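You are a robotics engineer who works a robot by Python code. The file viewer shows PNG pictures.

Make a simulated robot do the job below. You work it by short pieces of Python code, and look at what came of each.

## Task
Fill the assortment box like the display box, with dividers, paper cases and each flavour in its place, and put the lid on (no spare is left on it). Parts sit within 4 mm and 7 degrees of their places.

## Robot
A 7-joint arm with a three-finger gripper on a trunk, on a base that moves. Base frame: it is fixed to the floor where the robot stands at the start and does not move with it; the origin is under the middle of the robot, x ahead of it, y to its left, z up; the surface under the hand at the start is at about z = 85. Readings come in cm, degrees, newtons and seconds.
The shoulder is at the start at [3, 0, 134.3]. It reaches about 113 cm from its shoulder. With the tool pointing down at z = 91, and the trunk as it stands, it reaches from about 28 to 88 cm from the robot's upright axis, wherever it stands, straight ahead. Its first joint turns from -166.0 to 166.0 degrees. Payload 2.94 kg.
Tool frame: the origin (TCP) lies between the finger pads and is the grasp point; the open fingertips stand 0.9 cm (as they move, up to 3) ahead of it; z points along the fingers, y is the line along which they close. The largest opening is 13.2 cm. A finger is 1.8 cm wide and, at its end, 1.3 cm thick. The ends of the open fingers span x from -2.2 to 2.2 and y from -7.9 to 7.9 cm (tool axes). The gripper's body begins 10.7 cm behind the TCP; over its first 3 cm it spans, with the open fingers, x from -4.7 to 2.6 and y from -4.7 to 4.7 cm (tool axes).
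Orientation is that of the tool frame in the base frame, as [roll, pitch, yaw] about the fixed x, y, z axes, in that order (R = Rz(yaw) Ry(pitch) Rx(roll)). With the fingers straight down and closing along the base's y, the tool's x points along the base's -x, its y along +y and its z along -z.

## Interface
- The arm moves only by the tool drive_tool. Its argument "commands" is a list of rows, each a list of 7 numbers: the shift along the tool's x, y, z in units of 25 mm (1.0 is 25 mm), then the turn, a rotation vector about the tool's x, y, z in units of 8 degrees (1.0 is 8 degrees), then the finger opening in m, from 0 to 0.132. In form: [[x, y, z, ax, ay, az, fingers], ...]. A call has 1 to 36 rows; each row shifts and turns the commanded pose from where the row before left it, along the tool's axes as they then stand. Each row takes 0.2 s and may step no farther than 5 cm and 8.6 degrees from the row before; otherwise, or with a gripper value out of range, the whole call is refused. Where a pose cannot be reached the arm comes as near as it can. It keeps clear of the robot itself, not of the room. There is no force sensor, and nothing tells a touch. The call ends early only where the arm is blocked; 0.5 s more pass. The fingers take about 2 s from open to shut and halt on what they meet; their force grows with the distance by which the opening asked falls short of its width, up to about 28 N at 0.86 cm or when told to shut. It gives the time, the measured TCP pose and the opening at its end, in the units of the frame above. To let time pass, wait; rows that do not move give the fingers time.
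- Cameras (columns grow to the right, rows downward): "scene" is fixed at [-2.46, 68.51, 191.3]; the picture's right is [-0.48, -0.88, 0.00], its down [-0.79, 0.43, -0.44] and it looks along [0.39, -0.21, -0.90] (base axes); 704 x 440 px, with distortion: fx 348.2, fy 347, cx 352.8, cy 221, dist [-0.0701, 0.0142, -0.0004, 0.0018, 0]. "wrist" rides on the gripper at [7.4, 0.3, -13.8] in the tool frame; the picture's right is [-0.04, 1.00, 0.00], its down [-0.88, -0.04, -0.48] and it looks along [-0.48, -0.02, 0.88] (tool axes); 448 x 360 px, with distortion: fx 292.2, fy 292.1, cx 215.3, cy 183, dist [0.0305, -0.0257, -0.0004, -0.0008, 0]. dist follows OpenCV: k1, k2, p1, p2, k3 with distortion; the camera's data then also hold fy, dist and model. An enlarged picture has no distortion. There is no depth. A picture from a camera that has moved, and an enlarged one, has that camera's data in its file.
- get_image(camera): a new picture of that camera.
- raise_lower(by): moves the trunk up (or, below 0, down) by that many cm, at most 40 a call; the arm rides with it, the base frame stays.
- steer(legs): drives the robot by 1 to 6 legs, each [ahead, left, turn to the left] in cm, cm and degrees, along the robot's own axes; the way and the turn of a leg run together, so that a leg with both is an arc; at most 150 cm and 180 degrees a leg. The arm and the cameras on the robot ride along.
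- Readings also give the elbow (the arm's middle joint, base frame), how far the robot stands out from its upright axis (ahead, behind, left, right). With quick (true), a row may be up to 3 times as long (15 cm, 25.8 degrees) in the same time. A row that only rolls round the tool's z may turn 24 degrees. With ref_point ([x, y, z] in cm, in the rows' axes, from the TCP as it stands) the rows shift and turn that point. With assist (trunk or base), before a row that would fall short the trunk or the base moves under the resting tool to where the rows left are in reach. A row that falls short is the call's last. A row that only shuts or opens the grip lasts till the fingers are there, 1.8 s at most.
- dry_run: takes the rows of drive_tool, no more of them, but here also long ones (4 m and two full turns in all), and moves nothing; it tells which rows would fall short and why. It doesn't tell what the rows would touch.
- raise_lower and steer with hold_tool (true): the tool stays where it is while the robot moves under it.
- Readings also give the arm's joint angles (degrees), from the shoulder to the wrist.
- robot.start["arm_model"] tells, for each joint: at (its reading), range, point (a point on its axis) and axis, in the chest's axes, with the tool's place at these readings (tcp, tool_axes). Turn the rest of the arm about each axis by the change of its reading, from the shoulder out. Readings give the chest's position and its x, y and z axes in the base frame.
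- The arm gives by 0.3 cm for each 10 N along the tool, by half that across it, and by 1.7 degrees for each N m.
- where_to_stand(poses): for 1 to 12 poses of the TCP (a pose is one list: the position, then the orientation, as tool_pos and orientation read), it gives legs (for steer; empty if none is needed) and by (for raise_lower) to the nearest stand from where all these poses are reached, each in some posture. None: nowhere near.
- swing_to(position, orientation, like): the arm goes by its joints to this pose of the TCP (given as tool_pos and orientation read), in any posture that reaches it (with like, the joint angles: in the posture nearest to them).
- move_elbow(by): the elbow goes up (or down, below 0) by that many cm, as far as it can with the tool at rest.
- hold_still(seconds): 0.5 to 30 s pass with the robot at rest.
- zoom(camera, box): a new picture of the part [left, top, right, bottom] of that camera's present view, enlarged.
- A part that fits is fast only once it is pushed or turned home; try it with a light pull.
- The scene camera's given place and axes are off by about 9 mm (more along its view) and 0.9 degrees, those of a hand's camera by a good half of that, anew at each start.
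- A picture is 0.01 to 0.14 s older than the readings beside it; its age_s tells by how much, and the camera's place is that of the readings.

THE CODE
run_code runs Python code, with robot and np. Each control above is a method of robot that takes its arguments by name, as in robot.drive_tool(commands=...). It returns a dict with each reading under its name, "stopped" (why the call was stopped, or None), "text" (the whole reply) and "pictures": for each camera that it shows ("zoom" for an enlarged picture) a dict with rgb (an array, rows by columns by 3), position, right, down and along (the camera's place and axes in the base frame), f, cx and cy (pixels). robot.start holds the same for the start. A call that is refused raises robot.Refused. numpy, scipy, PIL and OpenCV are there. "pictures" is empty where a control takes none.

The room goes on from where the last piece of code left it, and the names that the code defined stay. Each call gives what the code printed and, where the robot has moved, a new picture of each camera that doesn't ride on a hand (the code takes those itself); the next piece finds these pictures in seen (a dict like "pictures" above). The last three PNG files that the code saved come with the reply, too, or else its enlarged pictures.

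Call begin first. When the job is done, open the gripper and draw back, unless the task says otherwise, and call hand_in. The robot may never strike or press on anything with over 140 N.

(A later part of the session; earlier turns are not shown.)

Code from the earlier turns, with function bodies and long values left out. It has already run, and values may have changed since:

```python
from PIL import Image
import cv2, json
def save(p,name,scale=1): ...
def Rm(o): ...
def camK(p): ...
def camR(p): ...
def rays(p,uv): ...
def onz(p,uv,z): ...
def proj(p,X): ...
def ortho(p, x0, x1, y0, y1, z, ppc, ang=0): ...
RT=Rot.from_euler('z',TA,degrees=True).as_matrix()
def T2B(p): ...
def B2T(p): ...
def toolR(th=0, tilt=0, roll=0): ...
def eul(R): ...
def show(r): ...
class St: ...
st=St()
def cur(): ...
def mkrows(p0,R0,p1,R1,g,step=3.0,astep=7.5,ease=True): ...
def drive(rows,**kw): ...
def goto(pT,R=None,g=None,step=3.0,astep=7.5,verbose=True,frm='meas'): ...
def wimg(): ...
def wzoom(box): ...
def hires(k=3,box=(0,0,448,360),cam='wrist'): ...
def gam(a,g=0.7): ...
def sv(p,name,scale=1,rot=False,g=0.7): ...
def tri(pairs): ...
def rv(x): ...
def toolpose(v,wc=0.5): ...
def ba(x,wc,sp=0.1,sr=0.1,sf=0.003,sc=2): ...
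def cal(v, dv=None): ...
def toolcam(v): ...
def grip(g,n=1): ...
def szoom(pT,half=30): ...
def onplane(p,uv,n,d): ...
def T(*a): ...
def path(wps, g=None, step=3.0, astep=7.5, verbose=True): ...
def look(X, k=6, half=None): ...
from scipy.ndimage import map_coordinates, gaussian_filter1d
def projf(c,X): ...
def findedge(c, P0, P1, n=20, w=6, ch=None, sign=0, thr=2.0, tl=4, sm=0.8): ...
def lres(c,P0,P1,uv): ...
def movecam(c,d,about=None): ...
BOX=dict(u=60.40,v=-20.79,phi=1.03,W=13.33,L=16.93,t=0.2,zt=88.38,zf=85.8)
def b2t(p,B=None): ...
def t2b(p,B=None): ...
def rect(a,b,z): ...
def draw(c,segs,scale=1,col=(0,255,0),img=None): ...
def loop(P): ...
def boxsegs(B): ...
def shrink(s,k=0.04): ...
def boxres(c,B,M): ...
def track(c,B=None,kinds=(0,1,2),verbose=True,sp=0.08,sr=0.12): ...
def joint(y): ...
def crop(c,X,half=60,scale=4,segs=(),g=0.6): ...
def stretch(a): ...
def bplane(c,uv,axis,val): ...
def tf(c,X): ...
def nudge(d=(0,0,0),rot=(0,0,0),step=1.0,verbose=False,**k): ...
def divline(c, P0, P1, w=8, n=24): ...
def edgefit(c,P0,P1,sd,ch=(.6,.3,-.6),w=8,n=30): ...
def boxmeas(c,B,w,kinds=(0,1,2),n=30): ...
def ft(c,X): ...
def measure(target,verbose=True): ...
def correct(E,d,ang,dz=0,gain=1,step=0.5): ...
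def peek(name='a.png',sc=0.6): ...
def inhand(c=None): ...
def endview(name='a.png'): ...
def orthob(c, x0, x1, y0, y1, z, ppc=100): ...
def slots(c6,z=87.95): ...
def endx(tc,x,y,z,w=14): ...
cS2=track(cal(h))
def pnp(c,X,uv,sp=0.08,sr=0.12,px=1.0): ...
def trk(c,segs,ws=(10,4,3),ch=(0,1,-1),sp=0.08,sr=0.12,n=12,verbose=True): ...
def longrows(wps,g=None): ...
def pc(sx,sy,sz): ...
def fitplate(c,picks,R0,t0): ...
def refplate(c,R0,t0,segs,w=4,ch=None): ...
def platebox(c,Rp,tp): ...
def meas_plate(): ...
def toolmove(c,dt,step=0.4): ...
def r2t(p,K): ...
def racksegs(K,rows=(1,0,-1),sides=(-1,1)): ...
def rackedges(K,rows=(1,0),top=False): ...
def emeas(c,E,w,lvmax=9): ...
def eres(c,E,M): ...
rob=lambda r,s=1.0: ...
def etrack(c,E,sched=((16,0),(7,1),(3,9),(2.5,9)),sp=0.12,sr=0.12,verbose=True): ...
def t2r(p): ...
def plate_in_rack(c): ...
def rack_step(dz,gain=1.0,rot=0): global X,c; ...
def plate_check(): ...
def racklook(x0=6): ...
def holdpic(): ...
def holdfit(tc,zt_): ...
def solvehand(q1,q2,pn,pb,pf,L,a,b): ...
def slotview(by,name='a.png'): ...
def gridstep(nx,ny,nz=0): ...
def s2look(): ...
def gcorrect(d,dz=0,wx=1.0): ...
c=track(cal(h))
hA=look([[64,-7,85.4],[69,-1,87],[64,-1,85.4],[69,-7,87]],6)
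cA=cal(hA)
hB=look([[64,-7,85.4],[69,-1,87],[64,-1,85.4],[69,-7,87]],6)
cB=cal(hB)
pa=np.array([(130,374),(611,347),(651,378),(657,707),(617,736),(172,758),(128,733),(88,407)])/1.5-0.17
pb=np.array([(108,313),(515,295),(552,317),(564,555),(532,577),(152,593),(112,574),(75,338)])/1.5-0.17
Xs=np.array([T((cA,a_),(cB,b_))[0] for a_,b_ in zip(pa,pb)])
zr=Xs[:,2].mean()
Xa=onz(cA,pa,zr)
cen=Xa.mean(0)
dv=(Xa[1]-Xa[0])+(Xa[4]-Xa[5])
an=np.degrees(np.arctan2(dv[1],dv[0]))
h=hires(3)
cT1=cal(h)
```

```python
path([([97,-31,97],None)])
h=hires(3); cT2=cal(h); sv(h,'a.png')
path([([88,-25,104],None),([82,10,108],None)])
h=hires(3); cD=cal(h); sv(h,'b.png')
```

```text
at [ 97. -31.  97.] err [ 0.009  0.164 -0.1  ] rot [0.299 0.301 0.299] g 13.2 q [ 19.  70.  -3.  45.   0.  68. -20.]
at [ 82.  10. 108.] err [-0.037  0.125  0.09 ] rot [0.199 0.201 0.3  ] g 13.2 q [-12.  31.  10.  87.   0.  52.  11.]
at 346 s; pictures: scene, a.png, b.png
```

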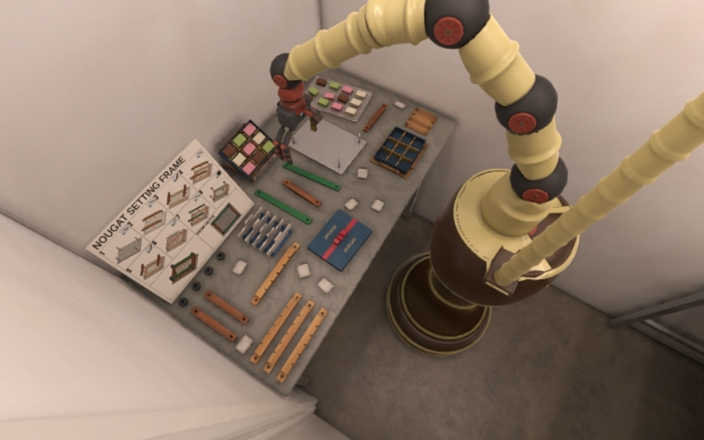

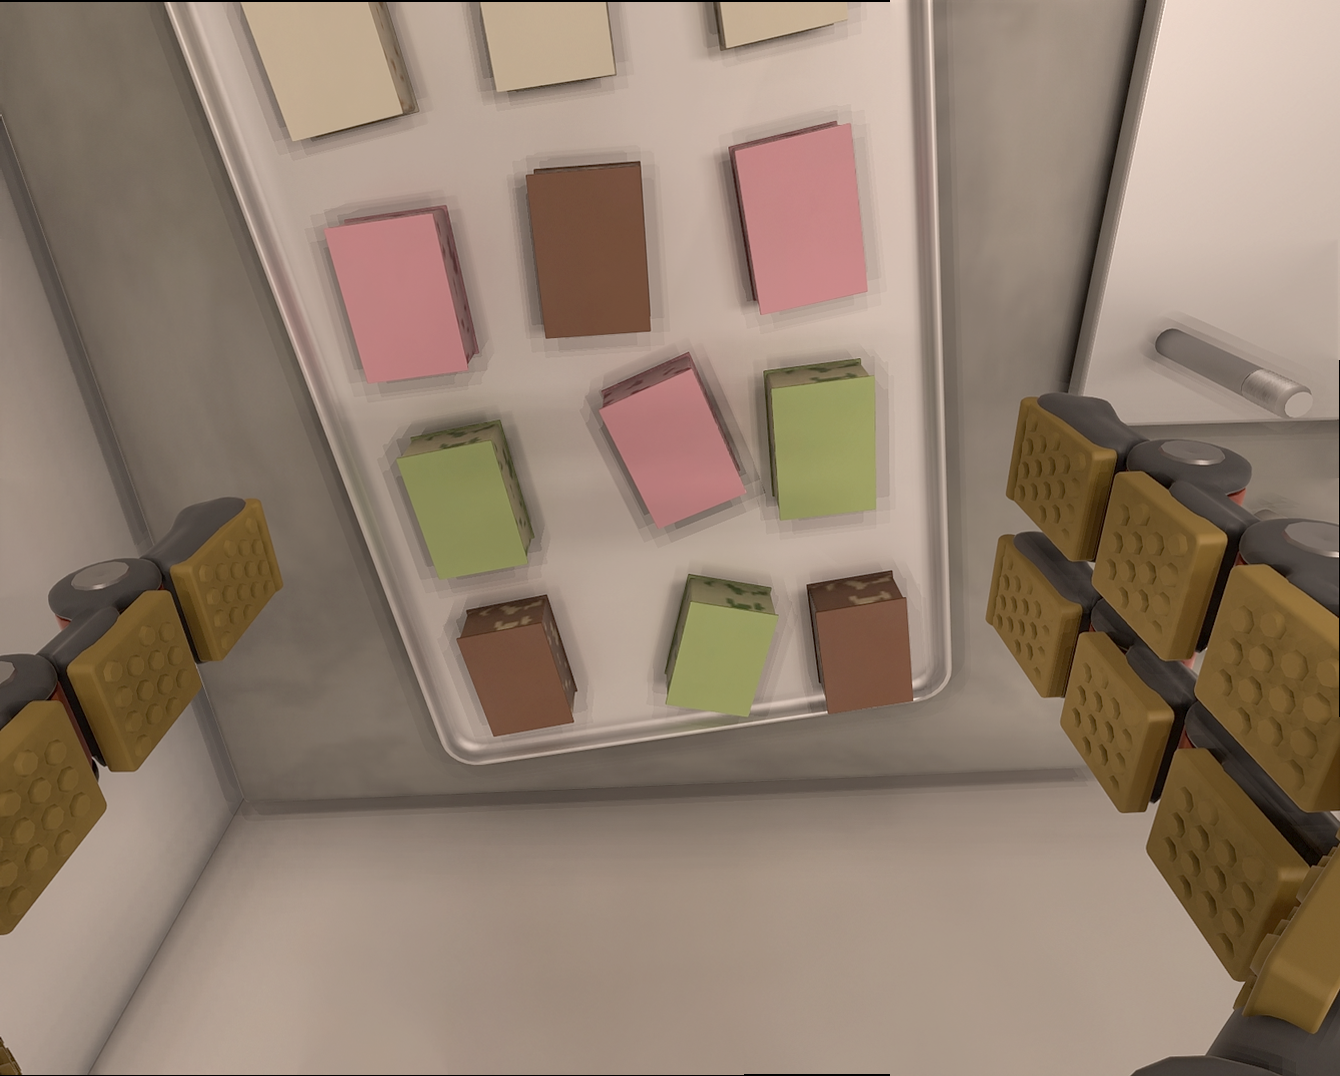

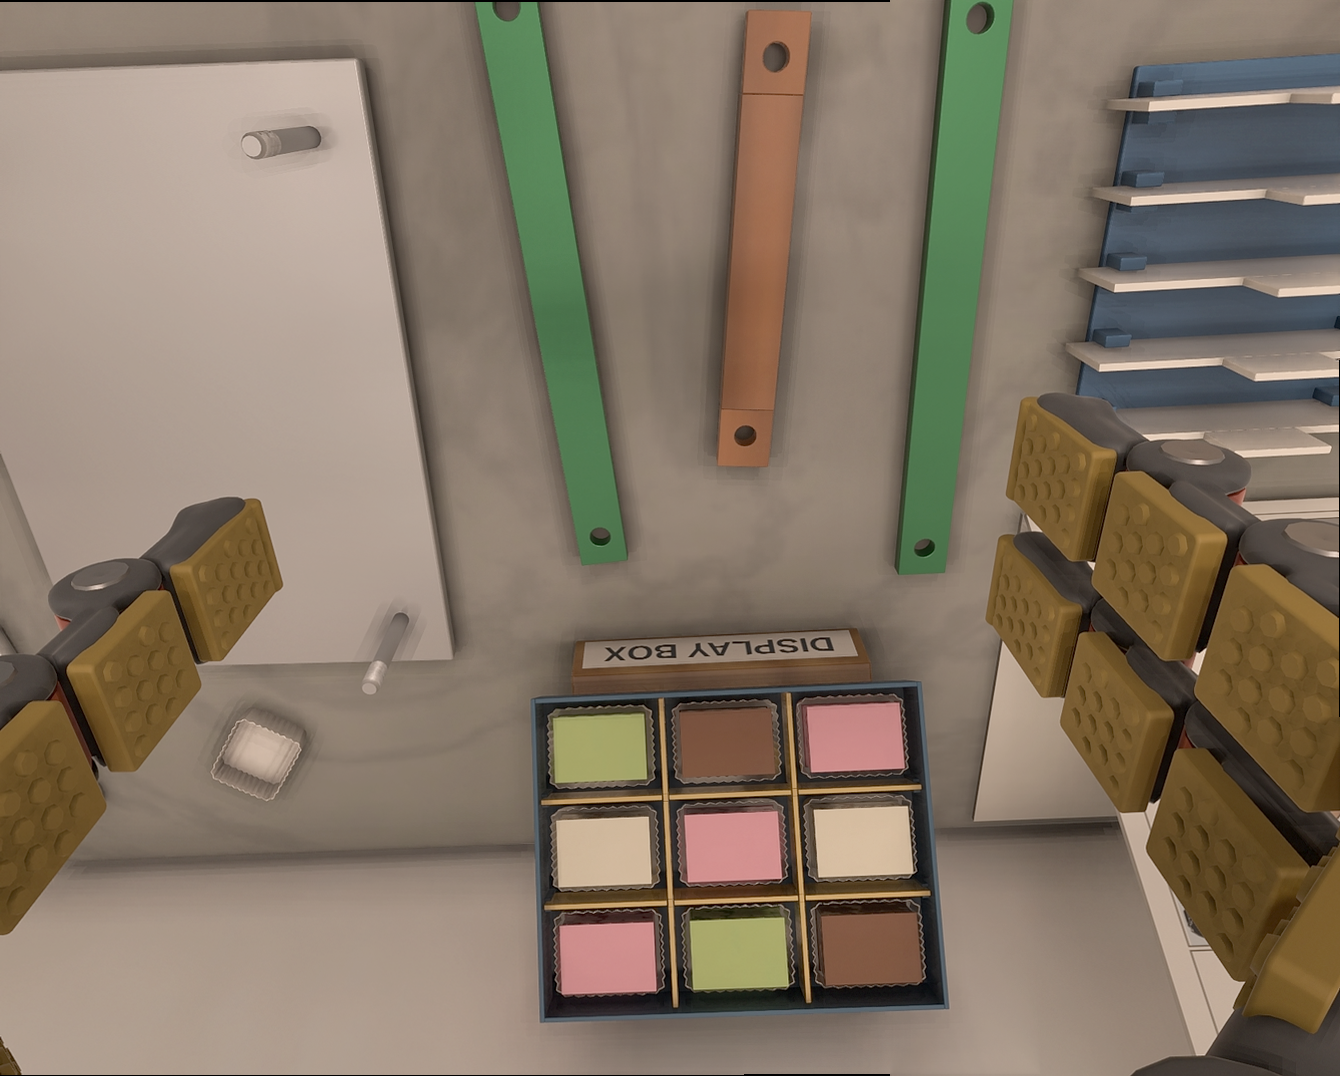

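```python
Xs=np.array([T((cT1,a_),(cT2,b_))[0] for a_,b_ in zip([(535,483),(624,479),(632,589),(549,594)],[(526,175),(641,163),(651,331),(545,338)])]); print(Xs)
print('foot',T((cT1,(625,458)),(cT2,(639,161))),T((cT1,(804,596)),(cT2,(860,360))),T((cT1,(835,748)),(cT2,(891,571))))
zs=Xs[:,2].mean()
SW={}
pk=dict(w1=(cT1,[(302,335),(392,312),(438,444),(351,461)]),w2=(cT1,[(484,294),(580,282),(602,419),(511,430)]),w3=(cT1,[(665,264),(764,243),(781,384),(690,401)]),
p1=(cT2,[(326,228),(432,212),(467,372),(368,383)]),b1=(cT2,[(526,175),(641,163),(651,331),(545,338)]),p2=(cT2,[(735,149),(850,124),(867,292),(761,315)]),
g1=(cT2,[(398,459),(493,440),(528,562),(441,579)]),p3=(cT2,[(600,410),(693,368),(745,493),(659,528)]),g2=(cT2,[(773,390),(875,376),(876,512),(782,520)]),
b2=(cT2,[(458,638),(543,622),(574,722),(494,736)]),g3=(cT2,[(690,602),(778,615),(749,716),(666,704)]),b3=(cT2,[(817,613),(906,598),(913,701),(829,713)]))
for k_,(c_,pts) in pk.items():
    X=onz(c_,pts,zs); dv=X[3]+X[2]-X[0]-X[1]; an=np.degrees(np.arctan2(dv[1],dv[0])); SW[k_]=(X.mean(0)[0],X.mean(0)[1],an)
    print(k_,X.mean(0),'%.1f'%an,'L %.2f W %.2f'%(np.linalg.norm(dv)/2,np.linalg.norm(X[1]+X[2]-X[0]-X[3])/2))
print('tray rim',T((cT1,(478,892)),(cT2,(470,763))),T((cT1,(884,832)),(cT2,(948,685))))
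print('c2',onz(cD,[(246,718),(302,742),(272,797),(213,772)],86.45))
print('pins',onz(cD,[(252,146),(370,688)],91.7),onz(cT2,[(1299,403)],91.7))
```

```text
[[ 91.76  -33.315  87.55 ]
 [ 91.569 -30.516  87.908]
 [ 95.659 -30.426  87.6  ]
 [ 95.735 -33.203  87.628]]
foot (array([ 91.659, -30.549,  85.97 ]), array([0.04, 0.04])) (array([ 97.12 , -24.448,  85.959]), array([0.03, 0.03])) (array([104.147, -22.885,  85.877]), array([0.03, 0.03]))
w1 [ 88.575 -37.802  87.672] 10.0 L 4.00 W 2.76
w2 [ 87.819 -32.628  87.672] 5.0 L 4.03 W 2.74
w3 [ 87.051 -27.42   87.672] 9.0 L 4.01 W 2.72
p1 [ 94.652 -36.908  87.672] 4.8 L 4.03 W 2.71
b1 [ 93.674 -31.876  87.672] 1.6 L 4.02 W 2.80
p2 [ 93.113 -26.559  87.672] 10.3 L 4.01 W 2.75
g1 [100.698 -35.969  87.672] 9.1 L 3.95 W 2.75
p3 [ 99.056 -29.869  87.672] 21.9 L 3.98 W 2.74
g2 [ 99.211 -25.623  87.672] 5.5 L 4.01 W 2.73
b2 [106.746 -35.073  87.672] 9.8 L 3.99 W 2.75
g3 [106.196 -28.557  87.672] -12.0 L 3.96 W 2.77
b3 [106.248 -23.946  87.672] 9.0 L 3.96 W 2.72
tray rim (array([111.785, -37.718,  85.748]), array([0.12, 0.12])) (array([108.821, -20.49 ,  85.79 ]), array([0.01, 0.01]))
c2 [[102.633 -10.695  86.45 ]
 [104.283  -8.184  86.45 ]
 [107.975 -10.611  86.45 ]
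 [106.128 -13.319  86.45 ]]
pins [[76.113 -1.81  91.7  ]
 [97.118 -1.889 91.7  ]] [[ 96.799 -15.925  91.7  ]]
at 346 s; pictures: none, as the robot has not moved
```

```python
path([([68,10,106],None),([56,18,106],toolR(0))])
h=hires(3); cU1=cal(h); sv(h,'a.png')
path([([58,48,106],toolR(0))])
h=hires(3); cU2=cal(h); sv(h,'b.png')
```

```text
at [ 56.  18. 106.] err [-0.042  0.142  0.04 ] rot [0.1 0.1 0.2] g 13.2 q [-29.   6.  20. 119.   0.  35.  28.]
at [ 58.  48. 106.] err [-0.048  0.075  0.24 ] rot [0.099 0.3   0.3  ] g 13.2 q [-52.  30.  13.  86.   0.  50.  52.]
at 352 s; pictures: scene, a.png, b.png
```

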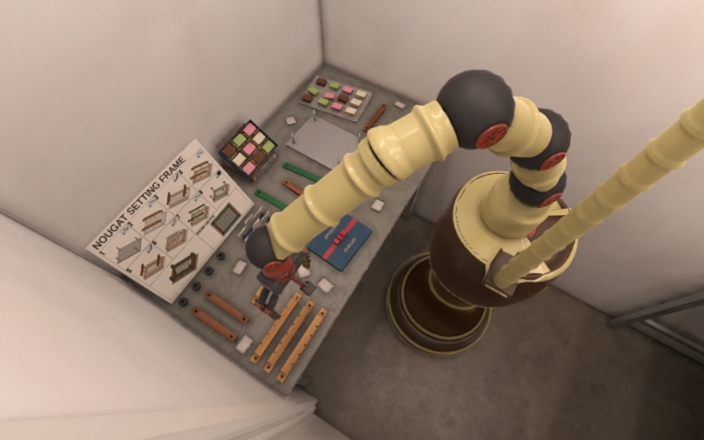

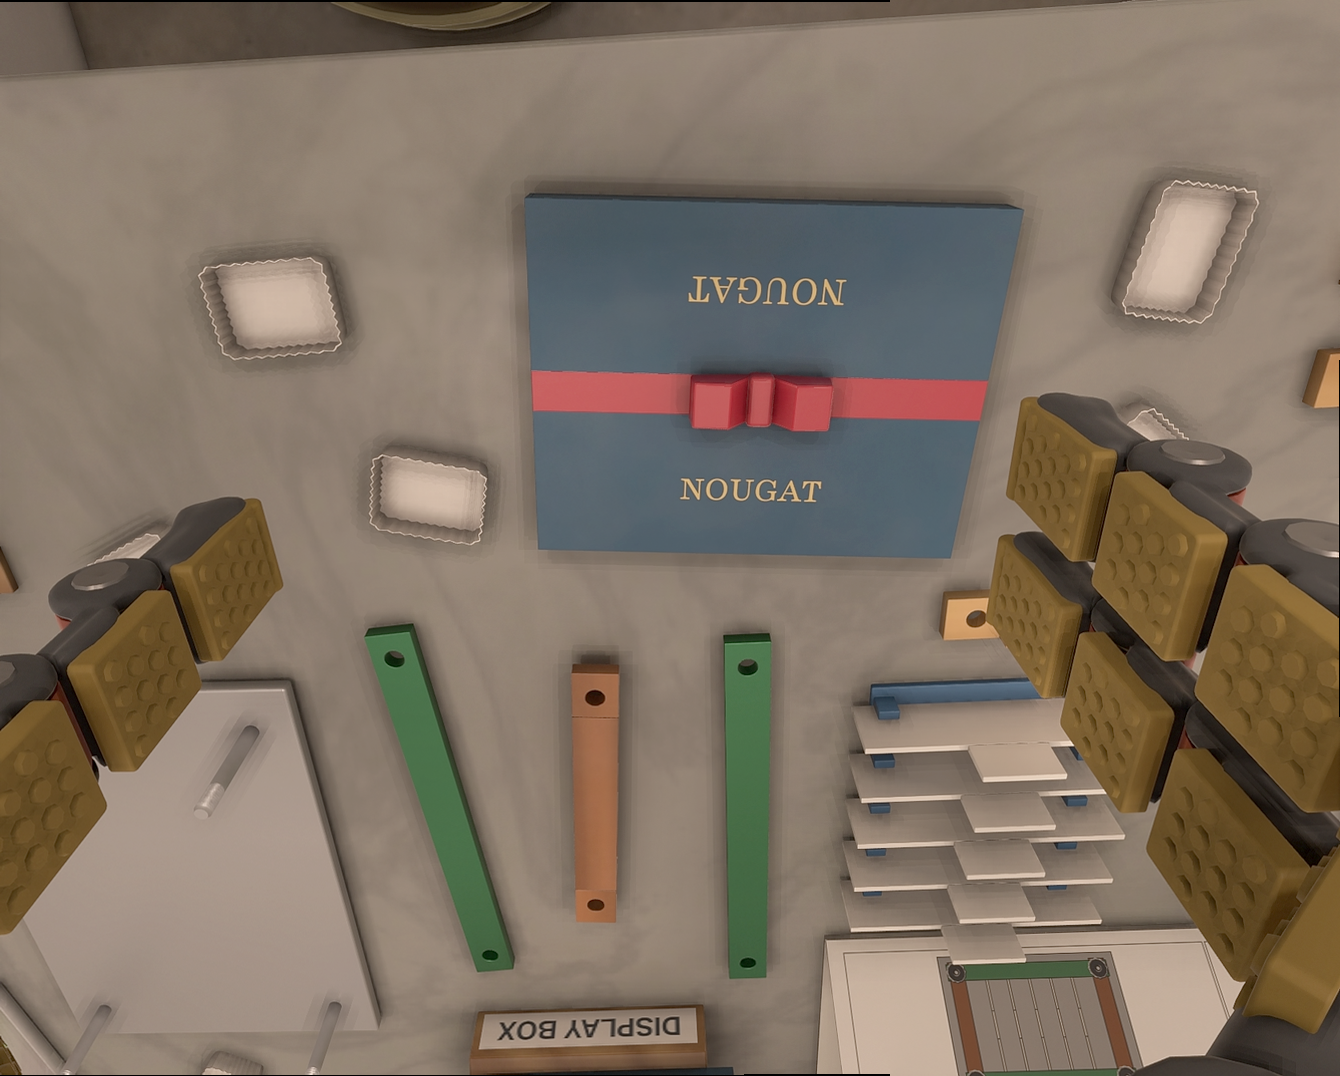

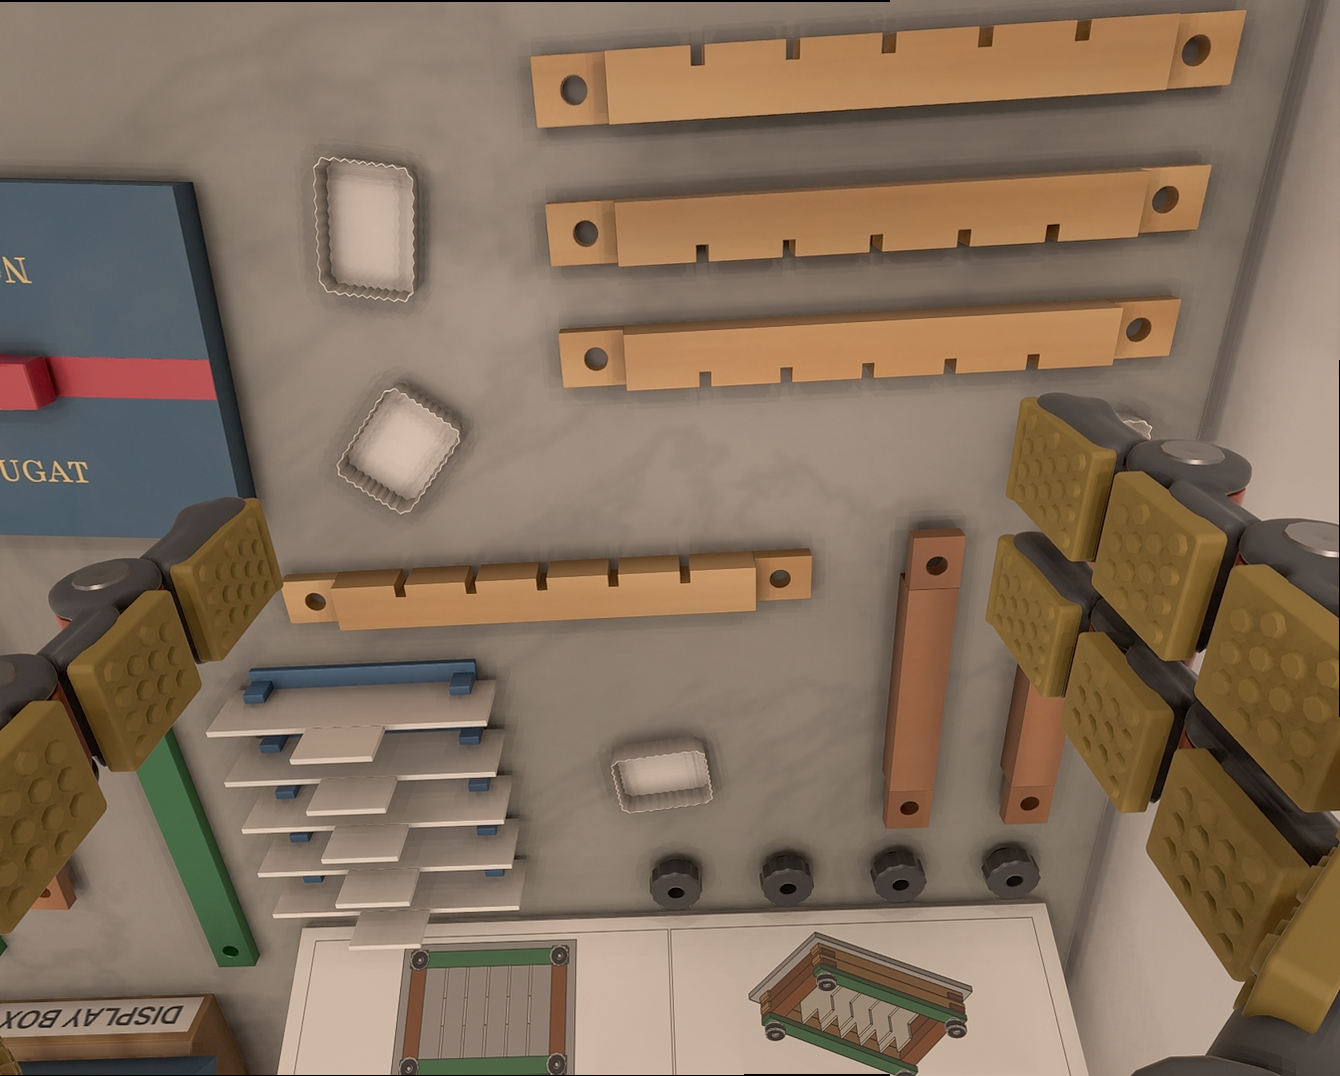

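```python
from scipy.optimize import minimize
ZR=86.45
def orthoc(c,ctr,ang,hx,hy,z,ppc):
    xs=np.arange(-hx,hx,1/ppc); ys=np.arange(-hy,hy,1/ppc); X,Y=np.meshgrid(xs,ys)
    P=np.stack([X,Y,np.zeros_like(X)],-1).reshape(-1,3)@rv([0,0,ang]).T+[ctr[0],ctr[1],z]
    uv=projf(c,P).reshape(X.shape+(2,)).astype(np.float32)
    return cv2.remap(np.asarray(c['rgb']),uv[...,0],uv[...,1],cv2.INTER_CUBIC),X,Y
o,X_,Y_=orthoc(cA,[67.424,-4.52],115.859,2.7,2.1,86.444,100)
g_=o.astype(np.float32).mean(2); th_=cv2.morphologyEx(g_,cv2.MORPH_TOPHAT,np.ones((7,7),np.uint8))
m=th_>0.55*np.percentile(th_,99.3)
TP=np.c_[X_[m],Y_[m]]; TP=TP[(np.abs(TP[:,0])>2.1)|(np.abs(TP[:,1])>1.5)|((np.abs(TP[:,0])>1.9)&(np.abs(TP[:,1])>1.3))]
print(len(TP),TP.min(0),TP.max(0)); TP=TP[np.random.RandomState(0).permutation(len(TP))[:700]]; TP=np.r_[TP,-TP]
def ridge(c,dist):
    ppc=c['f']/dist; k=max(3,int(0.09*ppc)|1); g=np.asarray(c['rgb']).astype(np.float32).mean(2)
    t=cv2.morphologyEx(cv2.GaussianBlur(g,(0,0),0.6),cv2.MORPH_TOPHAT,np.ones((k+2,k+2),np.uint8)); return np.minimum(t,30),ppc
def casepts(p,z): return np.c_[TP,np.zeros(len(TP))]@rv([0,0,p[2]]).T+[p[0],p[1],z]
def findcase(c,guess,rng=1.5,arng=90,z=ZR,fitz=False,verbose=True):
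    t,ppc=ridge(c,np.linalg.norm(c['position']-[guess[0],guess[1],z]))
    q=dict(c); q['rgb']=t; best=None
    R_=25; o,_,_=orthoc(q,guess,0,3.3+rng,3.3+rng,z,R_); o=cv2.GaussianBlur(o,(0,0),1.2)
    n=int(6.6*R_)
    for a in np.arange(guess[2]-arng,guess[2]+arng+.1,2.0):
        tm=np.zeros((n,n),np.float32); P=np.round(TP@rv([0,0,a])[:2,:2].T*R_+3.3*R_).astype(int); tm[P[:,1],P[:,0]]=1
        r=cv2.matchTemplate(o,tm/tm.sum(),cv2.TM_CCORR); _,mx,_,loc=cv2.minMaxLoc(r)
        if best is None or mx>best[0]: best=(mx,guess[0]-rng+loc[0]/R_,guess[1]-rng+loc[1]/R_,a)
    p=np.array(list(best[1:])+[0.0])
    for sg in (0.05,0.02):
        tb=cv2.GaussianBlur(t,(0,0),max(0.7,sg*ppc))
        def f(p):
            uv=projf(c,casepts(p,z+(p[3] if fitz else 0))); return -map_coordinates(tb,[uv[:,1],uv[:,0]],order=1).mean()+(0 if fitz else p[3]**2)
        p=minimize(f,p,method='Nelder-Mead',options=dict(initial_simplex=np.r_[[p],p+np.diag([.04,.04,1,.1])],xatol=0.002,fatol=1e-4)).x
    if verbose: print('case',p,'score %.1f'%-f(p))
    return p
def drawcase(c,p,z=ZR,scale=1):
    im=gam(c['rgb']).copy()
    for u_,v_ in projf(c,casepts(p,z)[::6]): cv2.circle(im,(int(round(u_)),int(round(v_))),0,(255,0,0),-1)
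    return im
CS={}
for n_,c_,uv in (('c5',cU1,(272,308)),('c4',cU1,(428,500)),('c7',cU2,(365,229)),('c6',cU2,(400,450)),('c8',cU2,(662,781)),('c2',cD,(258,757)),('c1',cS2,(599,836)),('c3',cA,(250,365))):
    g=onz(c_,[uv],ZR)[0]; print(n_,end=' '); CS[n_]=findcase(c_,[g[0],g[1],0],rng=0.6)
path([([62,62,102],toolR(0))],g=8)
h=hires(3); cU3=cal(h); sv(h,'b.png')
```

```text
4758 [-2.41 -1.78] [2.38 1.78]
c5 case [ 55.803   4.141 -87.187  -0.   ] score 20.7
c4 case [63.913  8.83  77.343 -0.   ] score 19.6
c7 case [55.134 38.168 -8.904 -0.   ] score 19.7
c6 case [ 63.732  37.929 -39.38    0.001] score 20.9
c8 case [ 81.763  48.262 -82.118   0.001] score 15.7
c2 case [105.434 -10.907 -33.913   0.   ] score 17.5
c1 case [ 72.346 -42.713  -4.654  -0.   ] score 21.2
c3 case [ 67.422  -4.535 -64.09   -0.002] score 19.7
at [ 62.  62. 102.] err [-0.056  0.19   0.24 ] rot [ 0.001 -0.2    0.3  ] g 7.98 q [-56.  53.   6.  59.   0.  62.  56.]
at 354 s; pictures: scene, b.png
```

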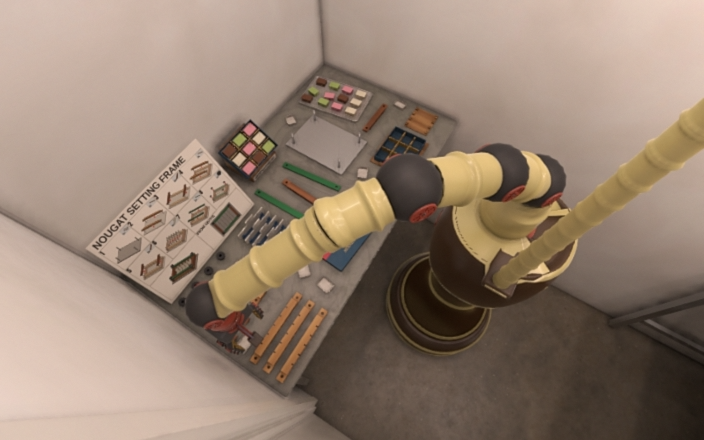

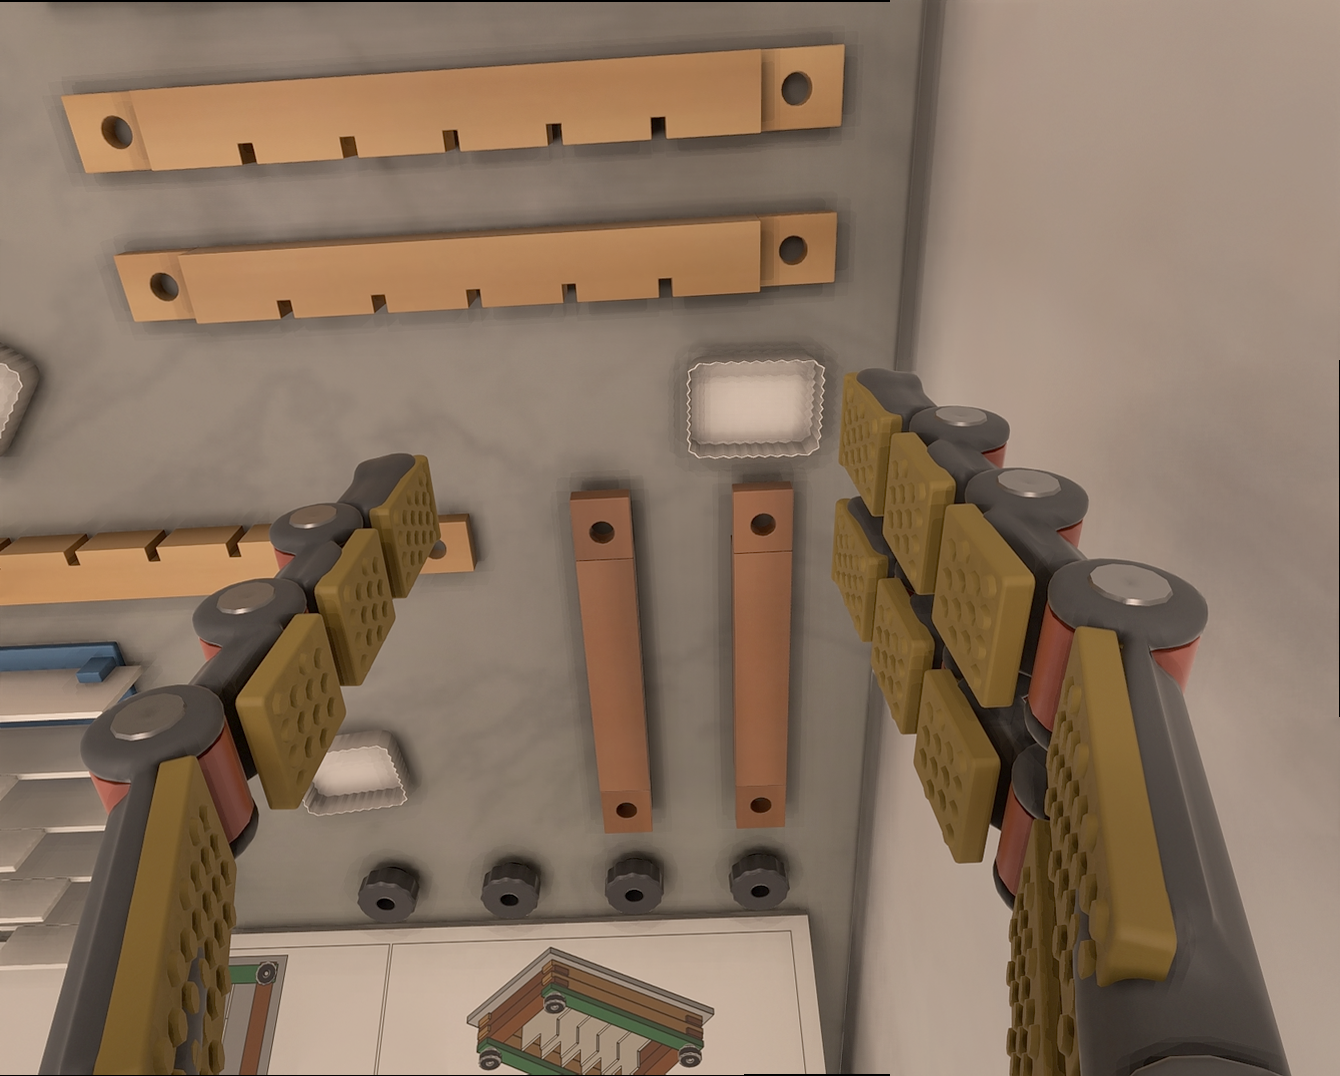

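```python
g=onz(cU3,[(755,408)],ZR)[0]; CS['c9']=findcase(cU3,[g[0],g[1],90],rng=0.6,arng=20)
print('brown end',T((cU3,(733,490)),(cU3,(733,490.01)))[0] if 0 else onz(cU3,[(733,490),(792,488)],86.77),onz(cU3,[(734,483),(792,481)],86.1),onz(cU3,[(571,498),(631,496)],86.77))
print('orange',onz(cU3,[(760,292),(196,323)],86.77),onz(cU3,[(835,281)],86.07))
print('bar heights',T((cU3,(602,531)),(cU2,(936,565))),T((cU3,(665,279)),(cU2,(1032,355))),T((cU3,(793,250)),(cU2,(1139,329))))
print('table edge',onz(cU3,[(925,0),(898,370),(838,1070)],85.37),onz(cU2,[(1310,0),(1203,430)],85.37))
print('lid',T((cU1,(1022,210)),(cU2,(173,185))),T((cU1,(950,558)),(cU2,(233,539))))
path([([58,40,104],toolR(0))])
```

```text
case [65.129 65.996 89.6    0.003] score 20.7
brown end [[68.038 65.257 86.77 ]
 [68.034 67.393 86.77 ]] [[68.062 65.352 86.1  ]
 [68.056 67.491 86.1  ]] [[68.151 59.349 86.77 ]
 [68.148 61.544 86.77 ]]
orange [[60.999 66.057 86.77 ]
 [61.33  47.383 86.77 ]] [[60.882 68.612 86.07 ]]
bar heights (array([69.561, 60.399, 86.784]), array([0.02, 0.02])) (array([60.476, 62.974, 86.833]), array([0.02, 0.02])) (array([59.808, 67.158, 86.226]), array([0.01, 0.01]))
table edge [[ 52.987  70.878  85.37 ]
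 [ 64.206  71.189  85.37 ]
 [105.496  71.819  85.37 ]] [[49.121 70.882 85.37 ]
 [64.353 71.215 85.37 ]]
lid (array([53.302, 31.746, 86.637]), array([0.01, 0.01])) (array([66.975, 30.691, 87.328]), array([0.01, 0.01]))
at [ 58.  40. 104.] err [-0.058  0.078  0.06 ] rot [0.2   0.001 0.3  ] g 7.98 q [-47.  23.  19.  95.   0.  42.  47.]
at 357 s; pictures: scene
```

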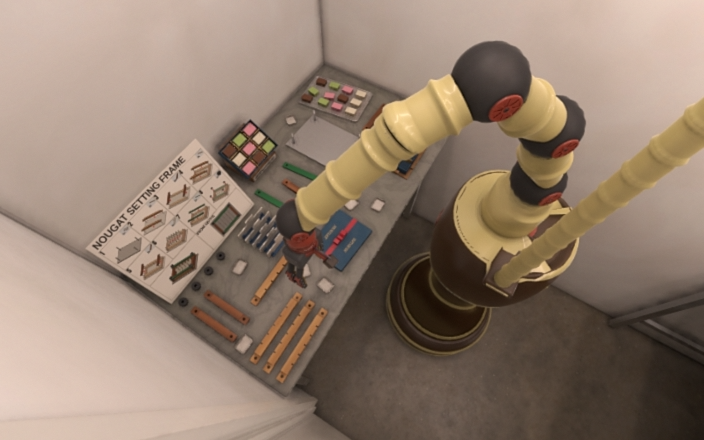

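```python
def curth():
    x_=RT.T@st.R[:,0]; return (np.degrees(np.arctan2(x_[1],x_[0]))-180+180)%360-180
def caselook(g,name='a.png',fitz=True,z=ZR,rng=0.5,arng=8):
    h=look(casepts(g,z),4); c=cal(h); p=findcase(c,g,rng=rng,arng=arng,z=z,fitz=fitz,verbose=False)
    Image.fromarray(drawcase(c,p,z+p[3])).save(name)
    X=tf(c,[p[0],p[1],z+p[3]]); ax=(rv([0,0,p[2]])[:,0])@c['Rt']; an=(np.degrees(np.arctan2(ax[1],ax[0]))+45)%90-45
    print('case',p,'in tool',X,'ang %.1f'%an); return c,p,X,an
g=CS['c3']; th=g[2]
path([([62,10,100],toolR(th/2)),([g[0],g[1],96],toolR(th)),([g[0],g[1],91.5],None)],g=4.6)
c,p,X,an=caselook(g)
```

```text
at [67.422 -4.535 91.5  ] err [ 0.024  0.236 -0.06 ] rot [ 0.09   0.044 -0.01 ] g 4.62 q [  2.  22.  31. 104.   0.  23.  62.]
case [ 67.416  -4.55  -64.091  -0.047] in tool [-0.186 -0.119  5.047] ang 0.0
at 362 s; pictures: scene, a.png
```

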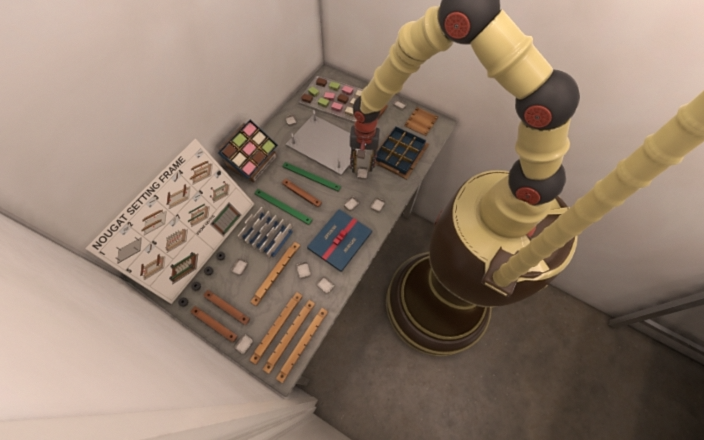

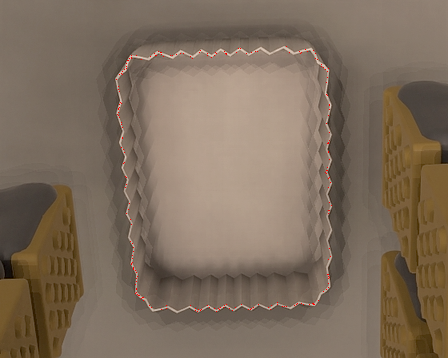

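```python
def align(c,X,an,tx,ty,tz,step=0.7):
    nudge(c['Rt']@(X-[tx,ty,tz]),[0,0,-an if abs(an)>0.6 else 0],step=step)
align(c,X,an,0,-0.05,2.05); c,p,X,an=caselook(p[:3])
print(grip(3.2,3)); c,p,X,an=caselook(p[:3],'b.png')
nudge([0,0,0.4],step=0.2); print(st.last['grip_width']); c,p,X,an=caselook(p[:3],'c.png',z=ZR+0.4)
```

```text
case [ 67.441  -4.531 -64.1     0.051] in tool [ 0.028 -0.031  2.046] ang -0.0
3.48
case [ 67.456  -4.56  -64.067   0.026] in tool [-0.025 -0.057  2.123] ang -0.0
3.48
case [ 67.402  -4.602 -63.965  -0.049] in tool [-0.035 -0.062  2.148] ang -0.1
at 366 s; pictures: scene, a.png, b.png, c.png
```

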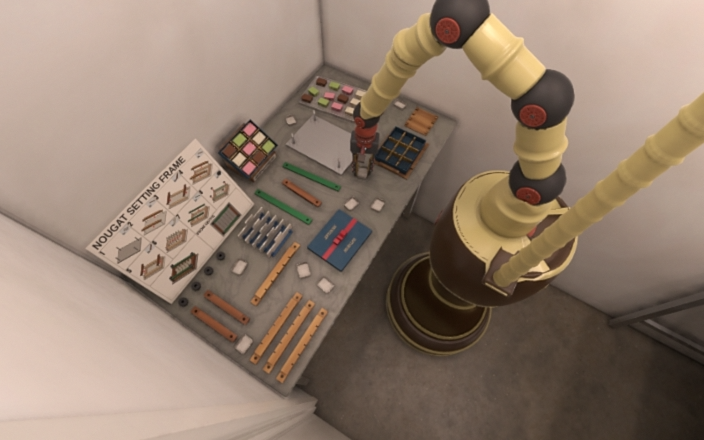

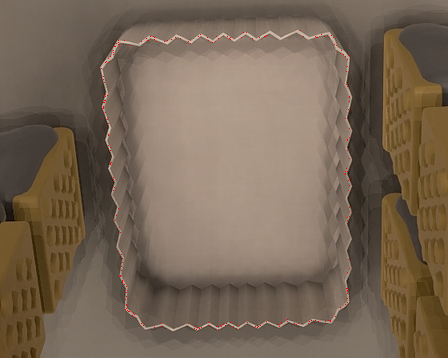

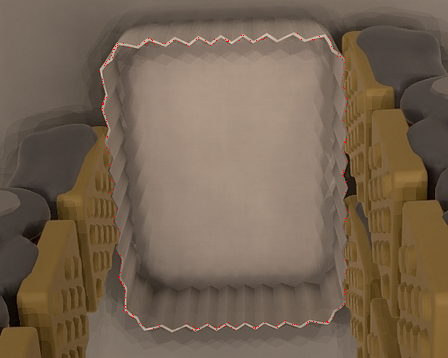

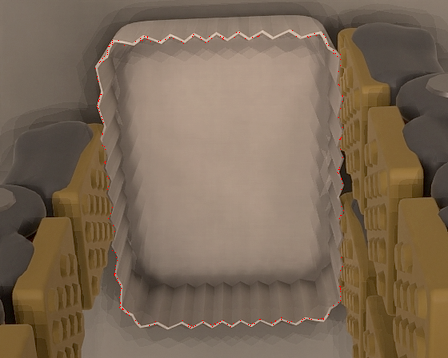

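```python
def boxlook():
    h=hires(3,(0,0,448,300)); c=track(cal(h),verbose=False,sp=0.12); st.c=c; r=boxres(c,BOX,c['M'])
    print('  box d',c['d'],'n',len(r),'res %.2f'%np.median(np.abs(r)),sorted({j for kd,j,uv in c['M'] if len(uv)>4})); return c
def held_in_box(c,Xh,anh):
    P=t2b(ft(c,Xh)); ax=c['Rt']@np.array([np.cos(np.radians(anh)),np.sin(np.radians(anh)),0]); a=(np.degrees(np.arctan2(ax[1],ax[0]))-BOX['phi']+45)%90-45
    tip=(ft(c,[0,0,2.65]))[2]; print('  held at',P,'ang %.2f tip z %.2f'%(a,tip)); return P,a,tip
def movebox(d,dz,a=0,step=0.6):
    nudge(rv([0,0,BOX['phi']])@np.r_[d,dz],[0,0,-a if abs(a)>0.35 else 0],step=step); drive([[0,0,0,0,0,0,st.g]])
def carry(cell,th,Xh,ztip=89.6,zc=94.5):
    Rr=toolR(th+BOX['phi']); P=b2t([cell[0],cell[1],0])-(RT.T@Rr)@np.r_[Xh[:2],0]
    p0=B2T(st.p)
    path([([p0[0],p0[1],p0[2]+1.5],None)],step=0.7,verbose=False)
    path([([p0[0],p0[1],max(zc,p0[2]+1.5)],None),([P[0],P[1],max(zc,93.5)],Rr),([P[0],P[1],ztip+2.65],None)],step=2.5,astep=6)
Xh,anh=X.copy(),an
cell=(0,0); carry(cell,-90,Xh)
c=boxlook(); P,a,tip=held_in_box(c,Xh,anh)
movebox(np.array(cell)-P[:2],88.12-tip,a); c=boxlook(); P,a,tip=held_in_box(c,Xh,anh); peek('a.png',1)
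```

```text
at [ 60.445 -20.877  92.25 ] err [-0.031  0.016  0.   ] rot [ 0.202 -0.096  0.142] g 3.48 q [ 23.  17.  33. 108.   0.  21.  66.]
  box d [ 0.015 -0.11  -0.012 -0.075  0.033 -0.012] n 186 res 0.08 [0, 1, 2, 3]
  held at [ 0.02  -0.08  90.101] ang 0.19 tip z 89.60
  box d [-0.032 -0.184  0.012 -0.148  0.055 -0.069] n 194 res 0.08 [0, 1, 2, 3]
  held at [-0.034  0.115 88.596] ang 0.18 tip z 88.09
at 373 s; pictures: scene, a.png
```

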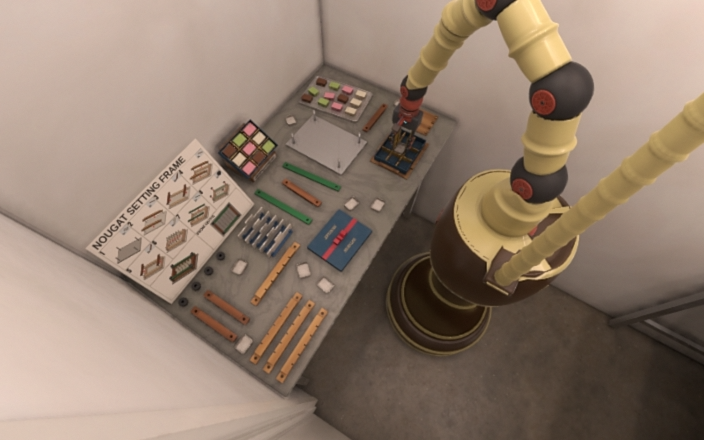

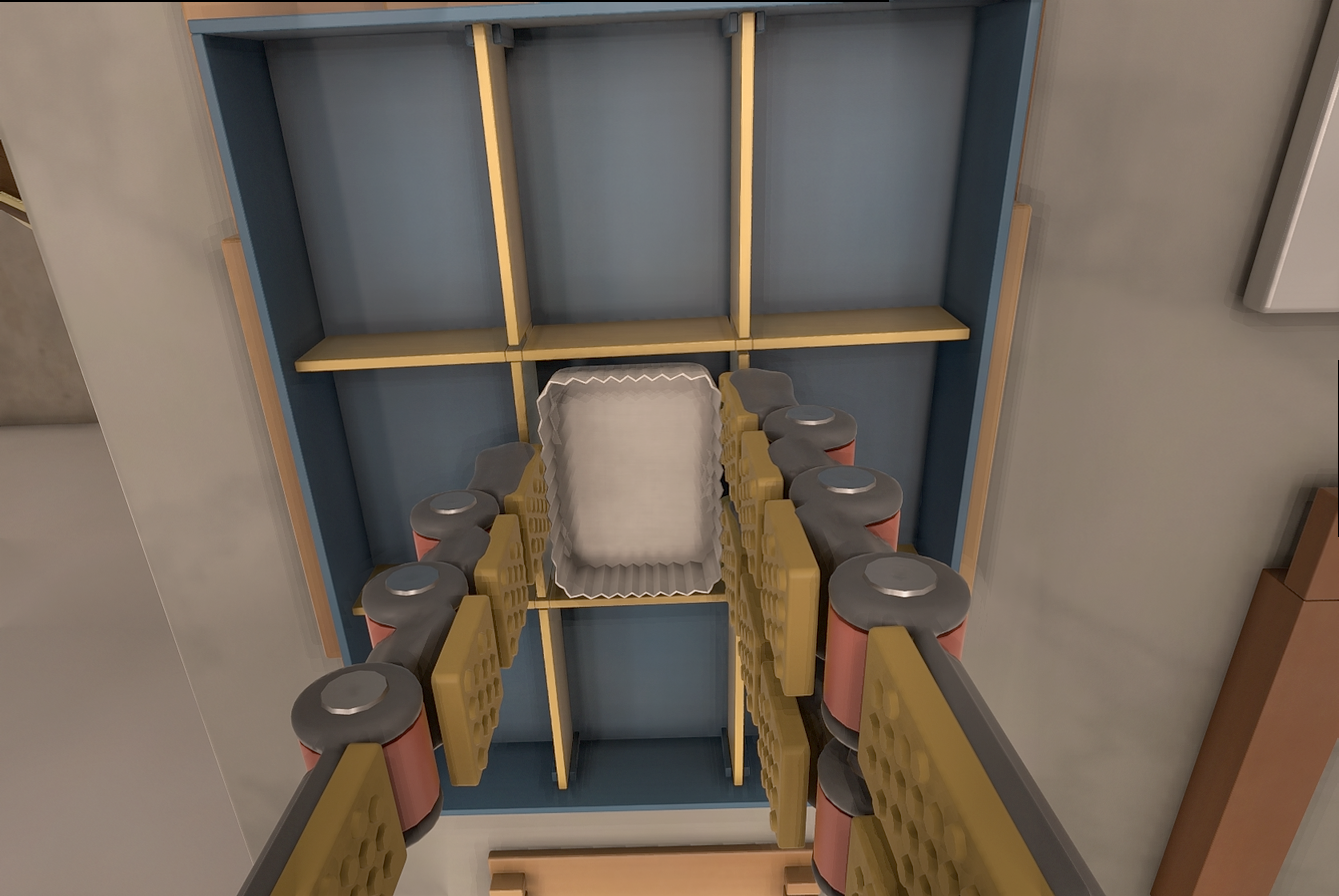

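```python
gcorrect(np.array(cell)-P[:2]); c=boxlook(); P,a,tip=held_in_box(c,Xh,anh)
print(grip(4.2,3))
ZC=85.98+1.08
def case_in_cell(c,cell,name=None):
    g=b2t([cell[0],cell[1],0]); p=findcase(c,[g[0],g[1],91],rng=0.5,arng=12,z=ZC,verbose=False)
    P=t2b([p[0],p[1],0]); print('  case in cell',cell,'off',P[:2]-cell,'ang %.1f'%(p[2]-90-BOX['phi']))
    if name: Image.fromarray(drawcase(c,p,ZC)).save(name)
    return P[:2],p[2]-90-BOX['phi']
nudge([0,0,1.5],step=0.7); 
Pn=B2T(st.p)+(RT.T@st.R)[:,0]*-4; path([(Pn+[0,0,0.5],None)],verbose=False)
c=boxlook(); case_in_cell(c,cell,'a.png')
```

```text
box d [-0.01  -0.096  0.01  -0.082  0.084 -0.017] n 182 res 0.08 [0, 1, 2, 3]
  held at [ 0.042 -0.041 88.618] ang 0.20 tip z 88.12
4.24
  box d [-0.194 -0.123  0.098 -0.09   0.069 -0.035] n 159 res 0.06 [0, 2, 3]
  case in cell (0, 0) off [0.101 0.053] ang 0.8
at 377 s; pictures: scene, a.png
```

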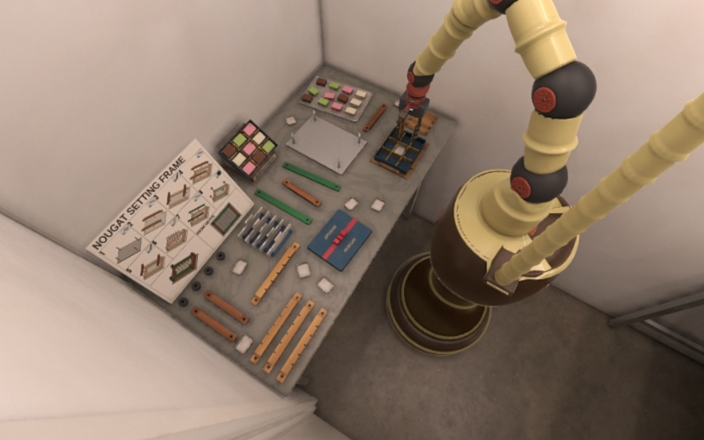

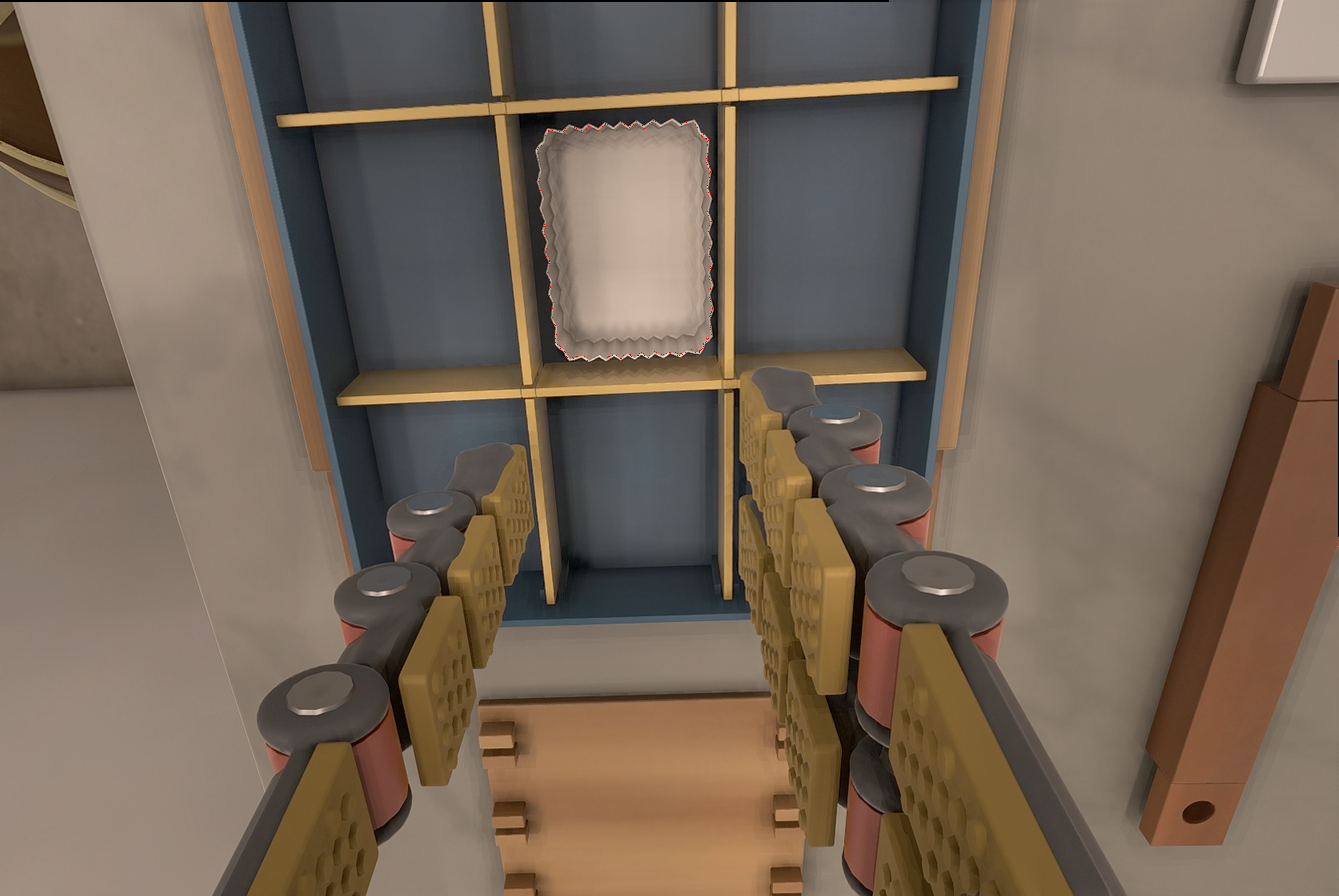

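```python
def pick_case(name,th,long=False,tx=0.0,roll=0,zc=94.5):
    g=CS[name]; W=4.70 if long else 3.48
    Rr=toolR(th,0,roll); P=np.array([g[0],g[1],0])-(RT.T@Rr)@np.array([tx,-0.05,0]); p0=B2T(st.p)
    wps=[([p0[0],p0[1],max(zc,p0[2])],None),([P[0],P[1],zc],Rr),([P[0],P[1],91.3],None)]
    r=robot.dry_run(commands=longrows(wps+[([P[0],P[1],88.4],None)])); assert 'every row' in r['text'],r['text']
    path(wps,g=W+1.1,step=2.5,astep=6.5); grip(W+1.1)
    c,p,X,an=caselook(g[:3],'p1.png'); assert abs(p[3])<0.35 and np.hypot(*(p[:2]-g[:2]))<0.45
    tipz=2.65
    align(c,X,an,tx,-0.05,2.05); c,p,X,an=caselook(p[:3],'p1.png')
    if abs(X[1]+0.05)>0.15 or abs(X[2]-2.05)>0.15 or abs(X[0]-tx)>0.15: align(c,X,an,tx,-0.05,2.05); c,p,X,an=caselook(p[:3],'p1.png')
    w=grip(W-0.28,3); nudge([0,0,0.4],step=0.2); c,p,X,an=caselook(p[:3],'p1.png',z=ZR+0.4); w2=st.last['grip_width']
    print('grip',w,w2); assert w2>W-0.15 and abs(X[2]-2.1)<0.25
    return X.copy(),an
def place(cell,th,Xh,anh,ztip,gopen,zc=94.5):
    carry(cell,th,Xh,zc=zc); assert st.last['grip_width']>st.g*100+0.1
    c=boxlook(); P,a,tip=held_in_box(c,Xh,anh); assert np.abs(P[:2]-cell).max()<0.6
    movebox(np.array(cell)-P[:2],ztip+0.3-tip,a); c=boxlook(); P,a,tip=held_in_box(c,Xh,anh)
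    gcorrect(np.array(cell)-P[:2],dz=ztip-tip); c=boxlook(); P,a,tip=held_in_box(c,Xh,anh)
    if np.abs(P[:2]-cell).max()>0.09:
        gcorrect(np.array(cell)-P[:2]); c=boxlook(); P,a,tip=held_in_box(c,Xh,anh)
    grip(gopen,3); nudge([0,0,1.6],step=0.7)
    Pn=B2T(st.p)+(RT.T@st.R)[:,0]*-3.5; path([(Pn+[0,0,0.8],None)],verbose=False)
    return boxlook()
CELL={}
Xh,anh=pick_case('c5',-87.2); c=place((0,5.6),-90,Xh,anh,88.1,4.2); CELL[0,1]=case_in_cell(c,(0,5.6),'a.png')
```

```text
at [55.853  4.143 91.3  ] err [ 0.113  0.033 -0.01 ] rot [0.195 0.11  0.   ] g 4.51 q [-11.  12.  38. 117.   1.  14.  97.]
case [ 55.786   4.079 -87.142  -0.034] in tool [-0.136 -0.214  4.886] ang -0.1
case [ 55.711   4.065 -87.133  -0.031] in tool [-0.01  -0.072  2.052] ang -0.1
case [ 55.77    4.007 -87.158  -0.077] in tool [-0.098 -0.067  2.111] ang -0.1
grip 3.46 3.46
at [ 60.345 -15.214  92.25 ] err [ 0.048  0.219 -0.03 ] rot [ 0.102 -0.098  0.242] g 3.46 q [ 16.  15.  35. 110.   1.  20.  72.]
  box d [-0.044  0.103  0.078 -0.057  0.013 -0.03 ] n 78 res 0.13 [0, 2]
  held at [ 0.047  5.902 90.132] ang 0.30 tip z 89.59
  box d [-0.062  0.045  0.036 -0.034  0.022 -0.044] n 71 res 0.11 [0, 2]
  held at [-0.004  5.541 88.926] ang 0.28 tip z 88.39
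  box d [-0.136 -0.003 -0.007 -0.017  0.02  -0.027] n 68 res 0.14 [0, 2]
  held at [ 0.072  5.605 88.608] ang 0.31 tip z 88.07
  box d [-0.079 -0.221 -0.001 -0.097  0.116 -0.07 ] n 212 res 0.12 [0, 1, 2, 3]
  case in cell (0, 5.6) off [ 0.067 -0.142] ang 1.0
at 398 s; pictures: scene, p1.png, a.png
```

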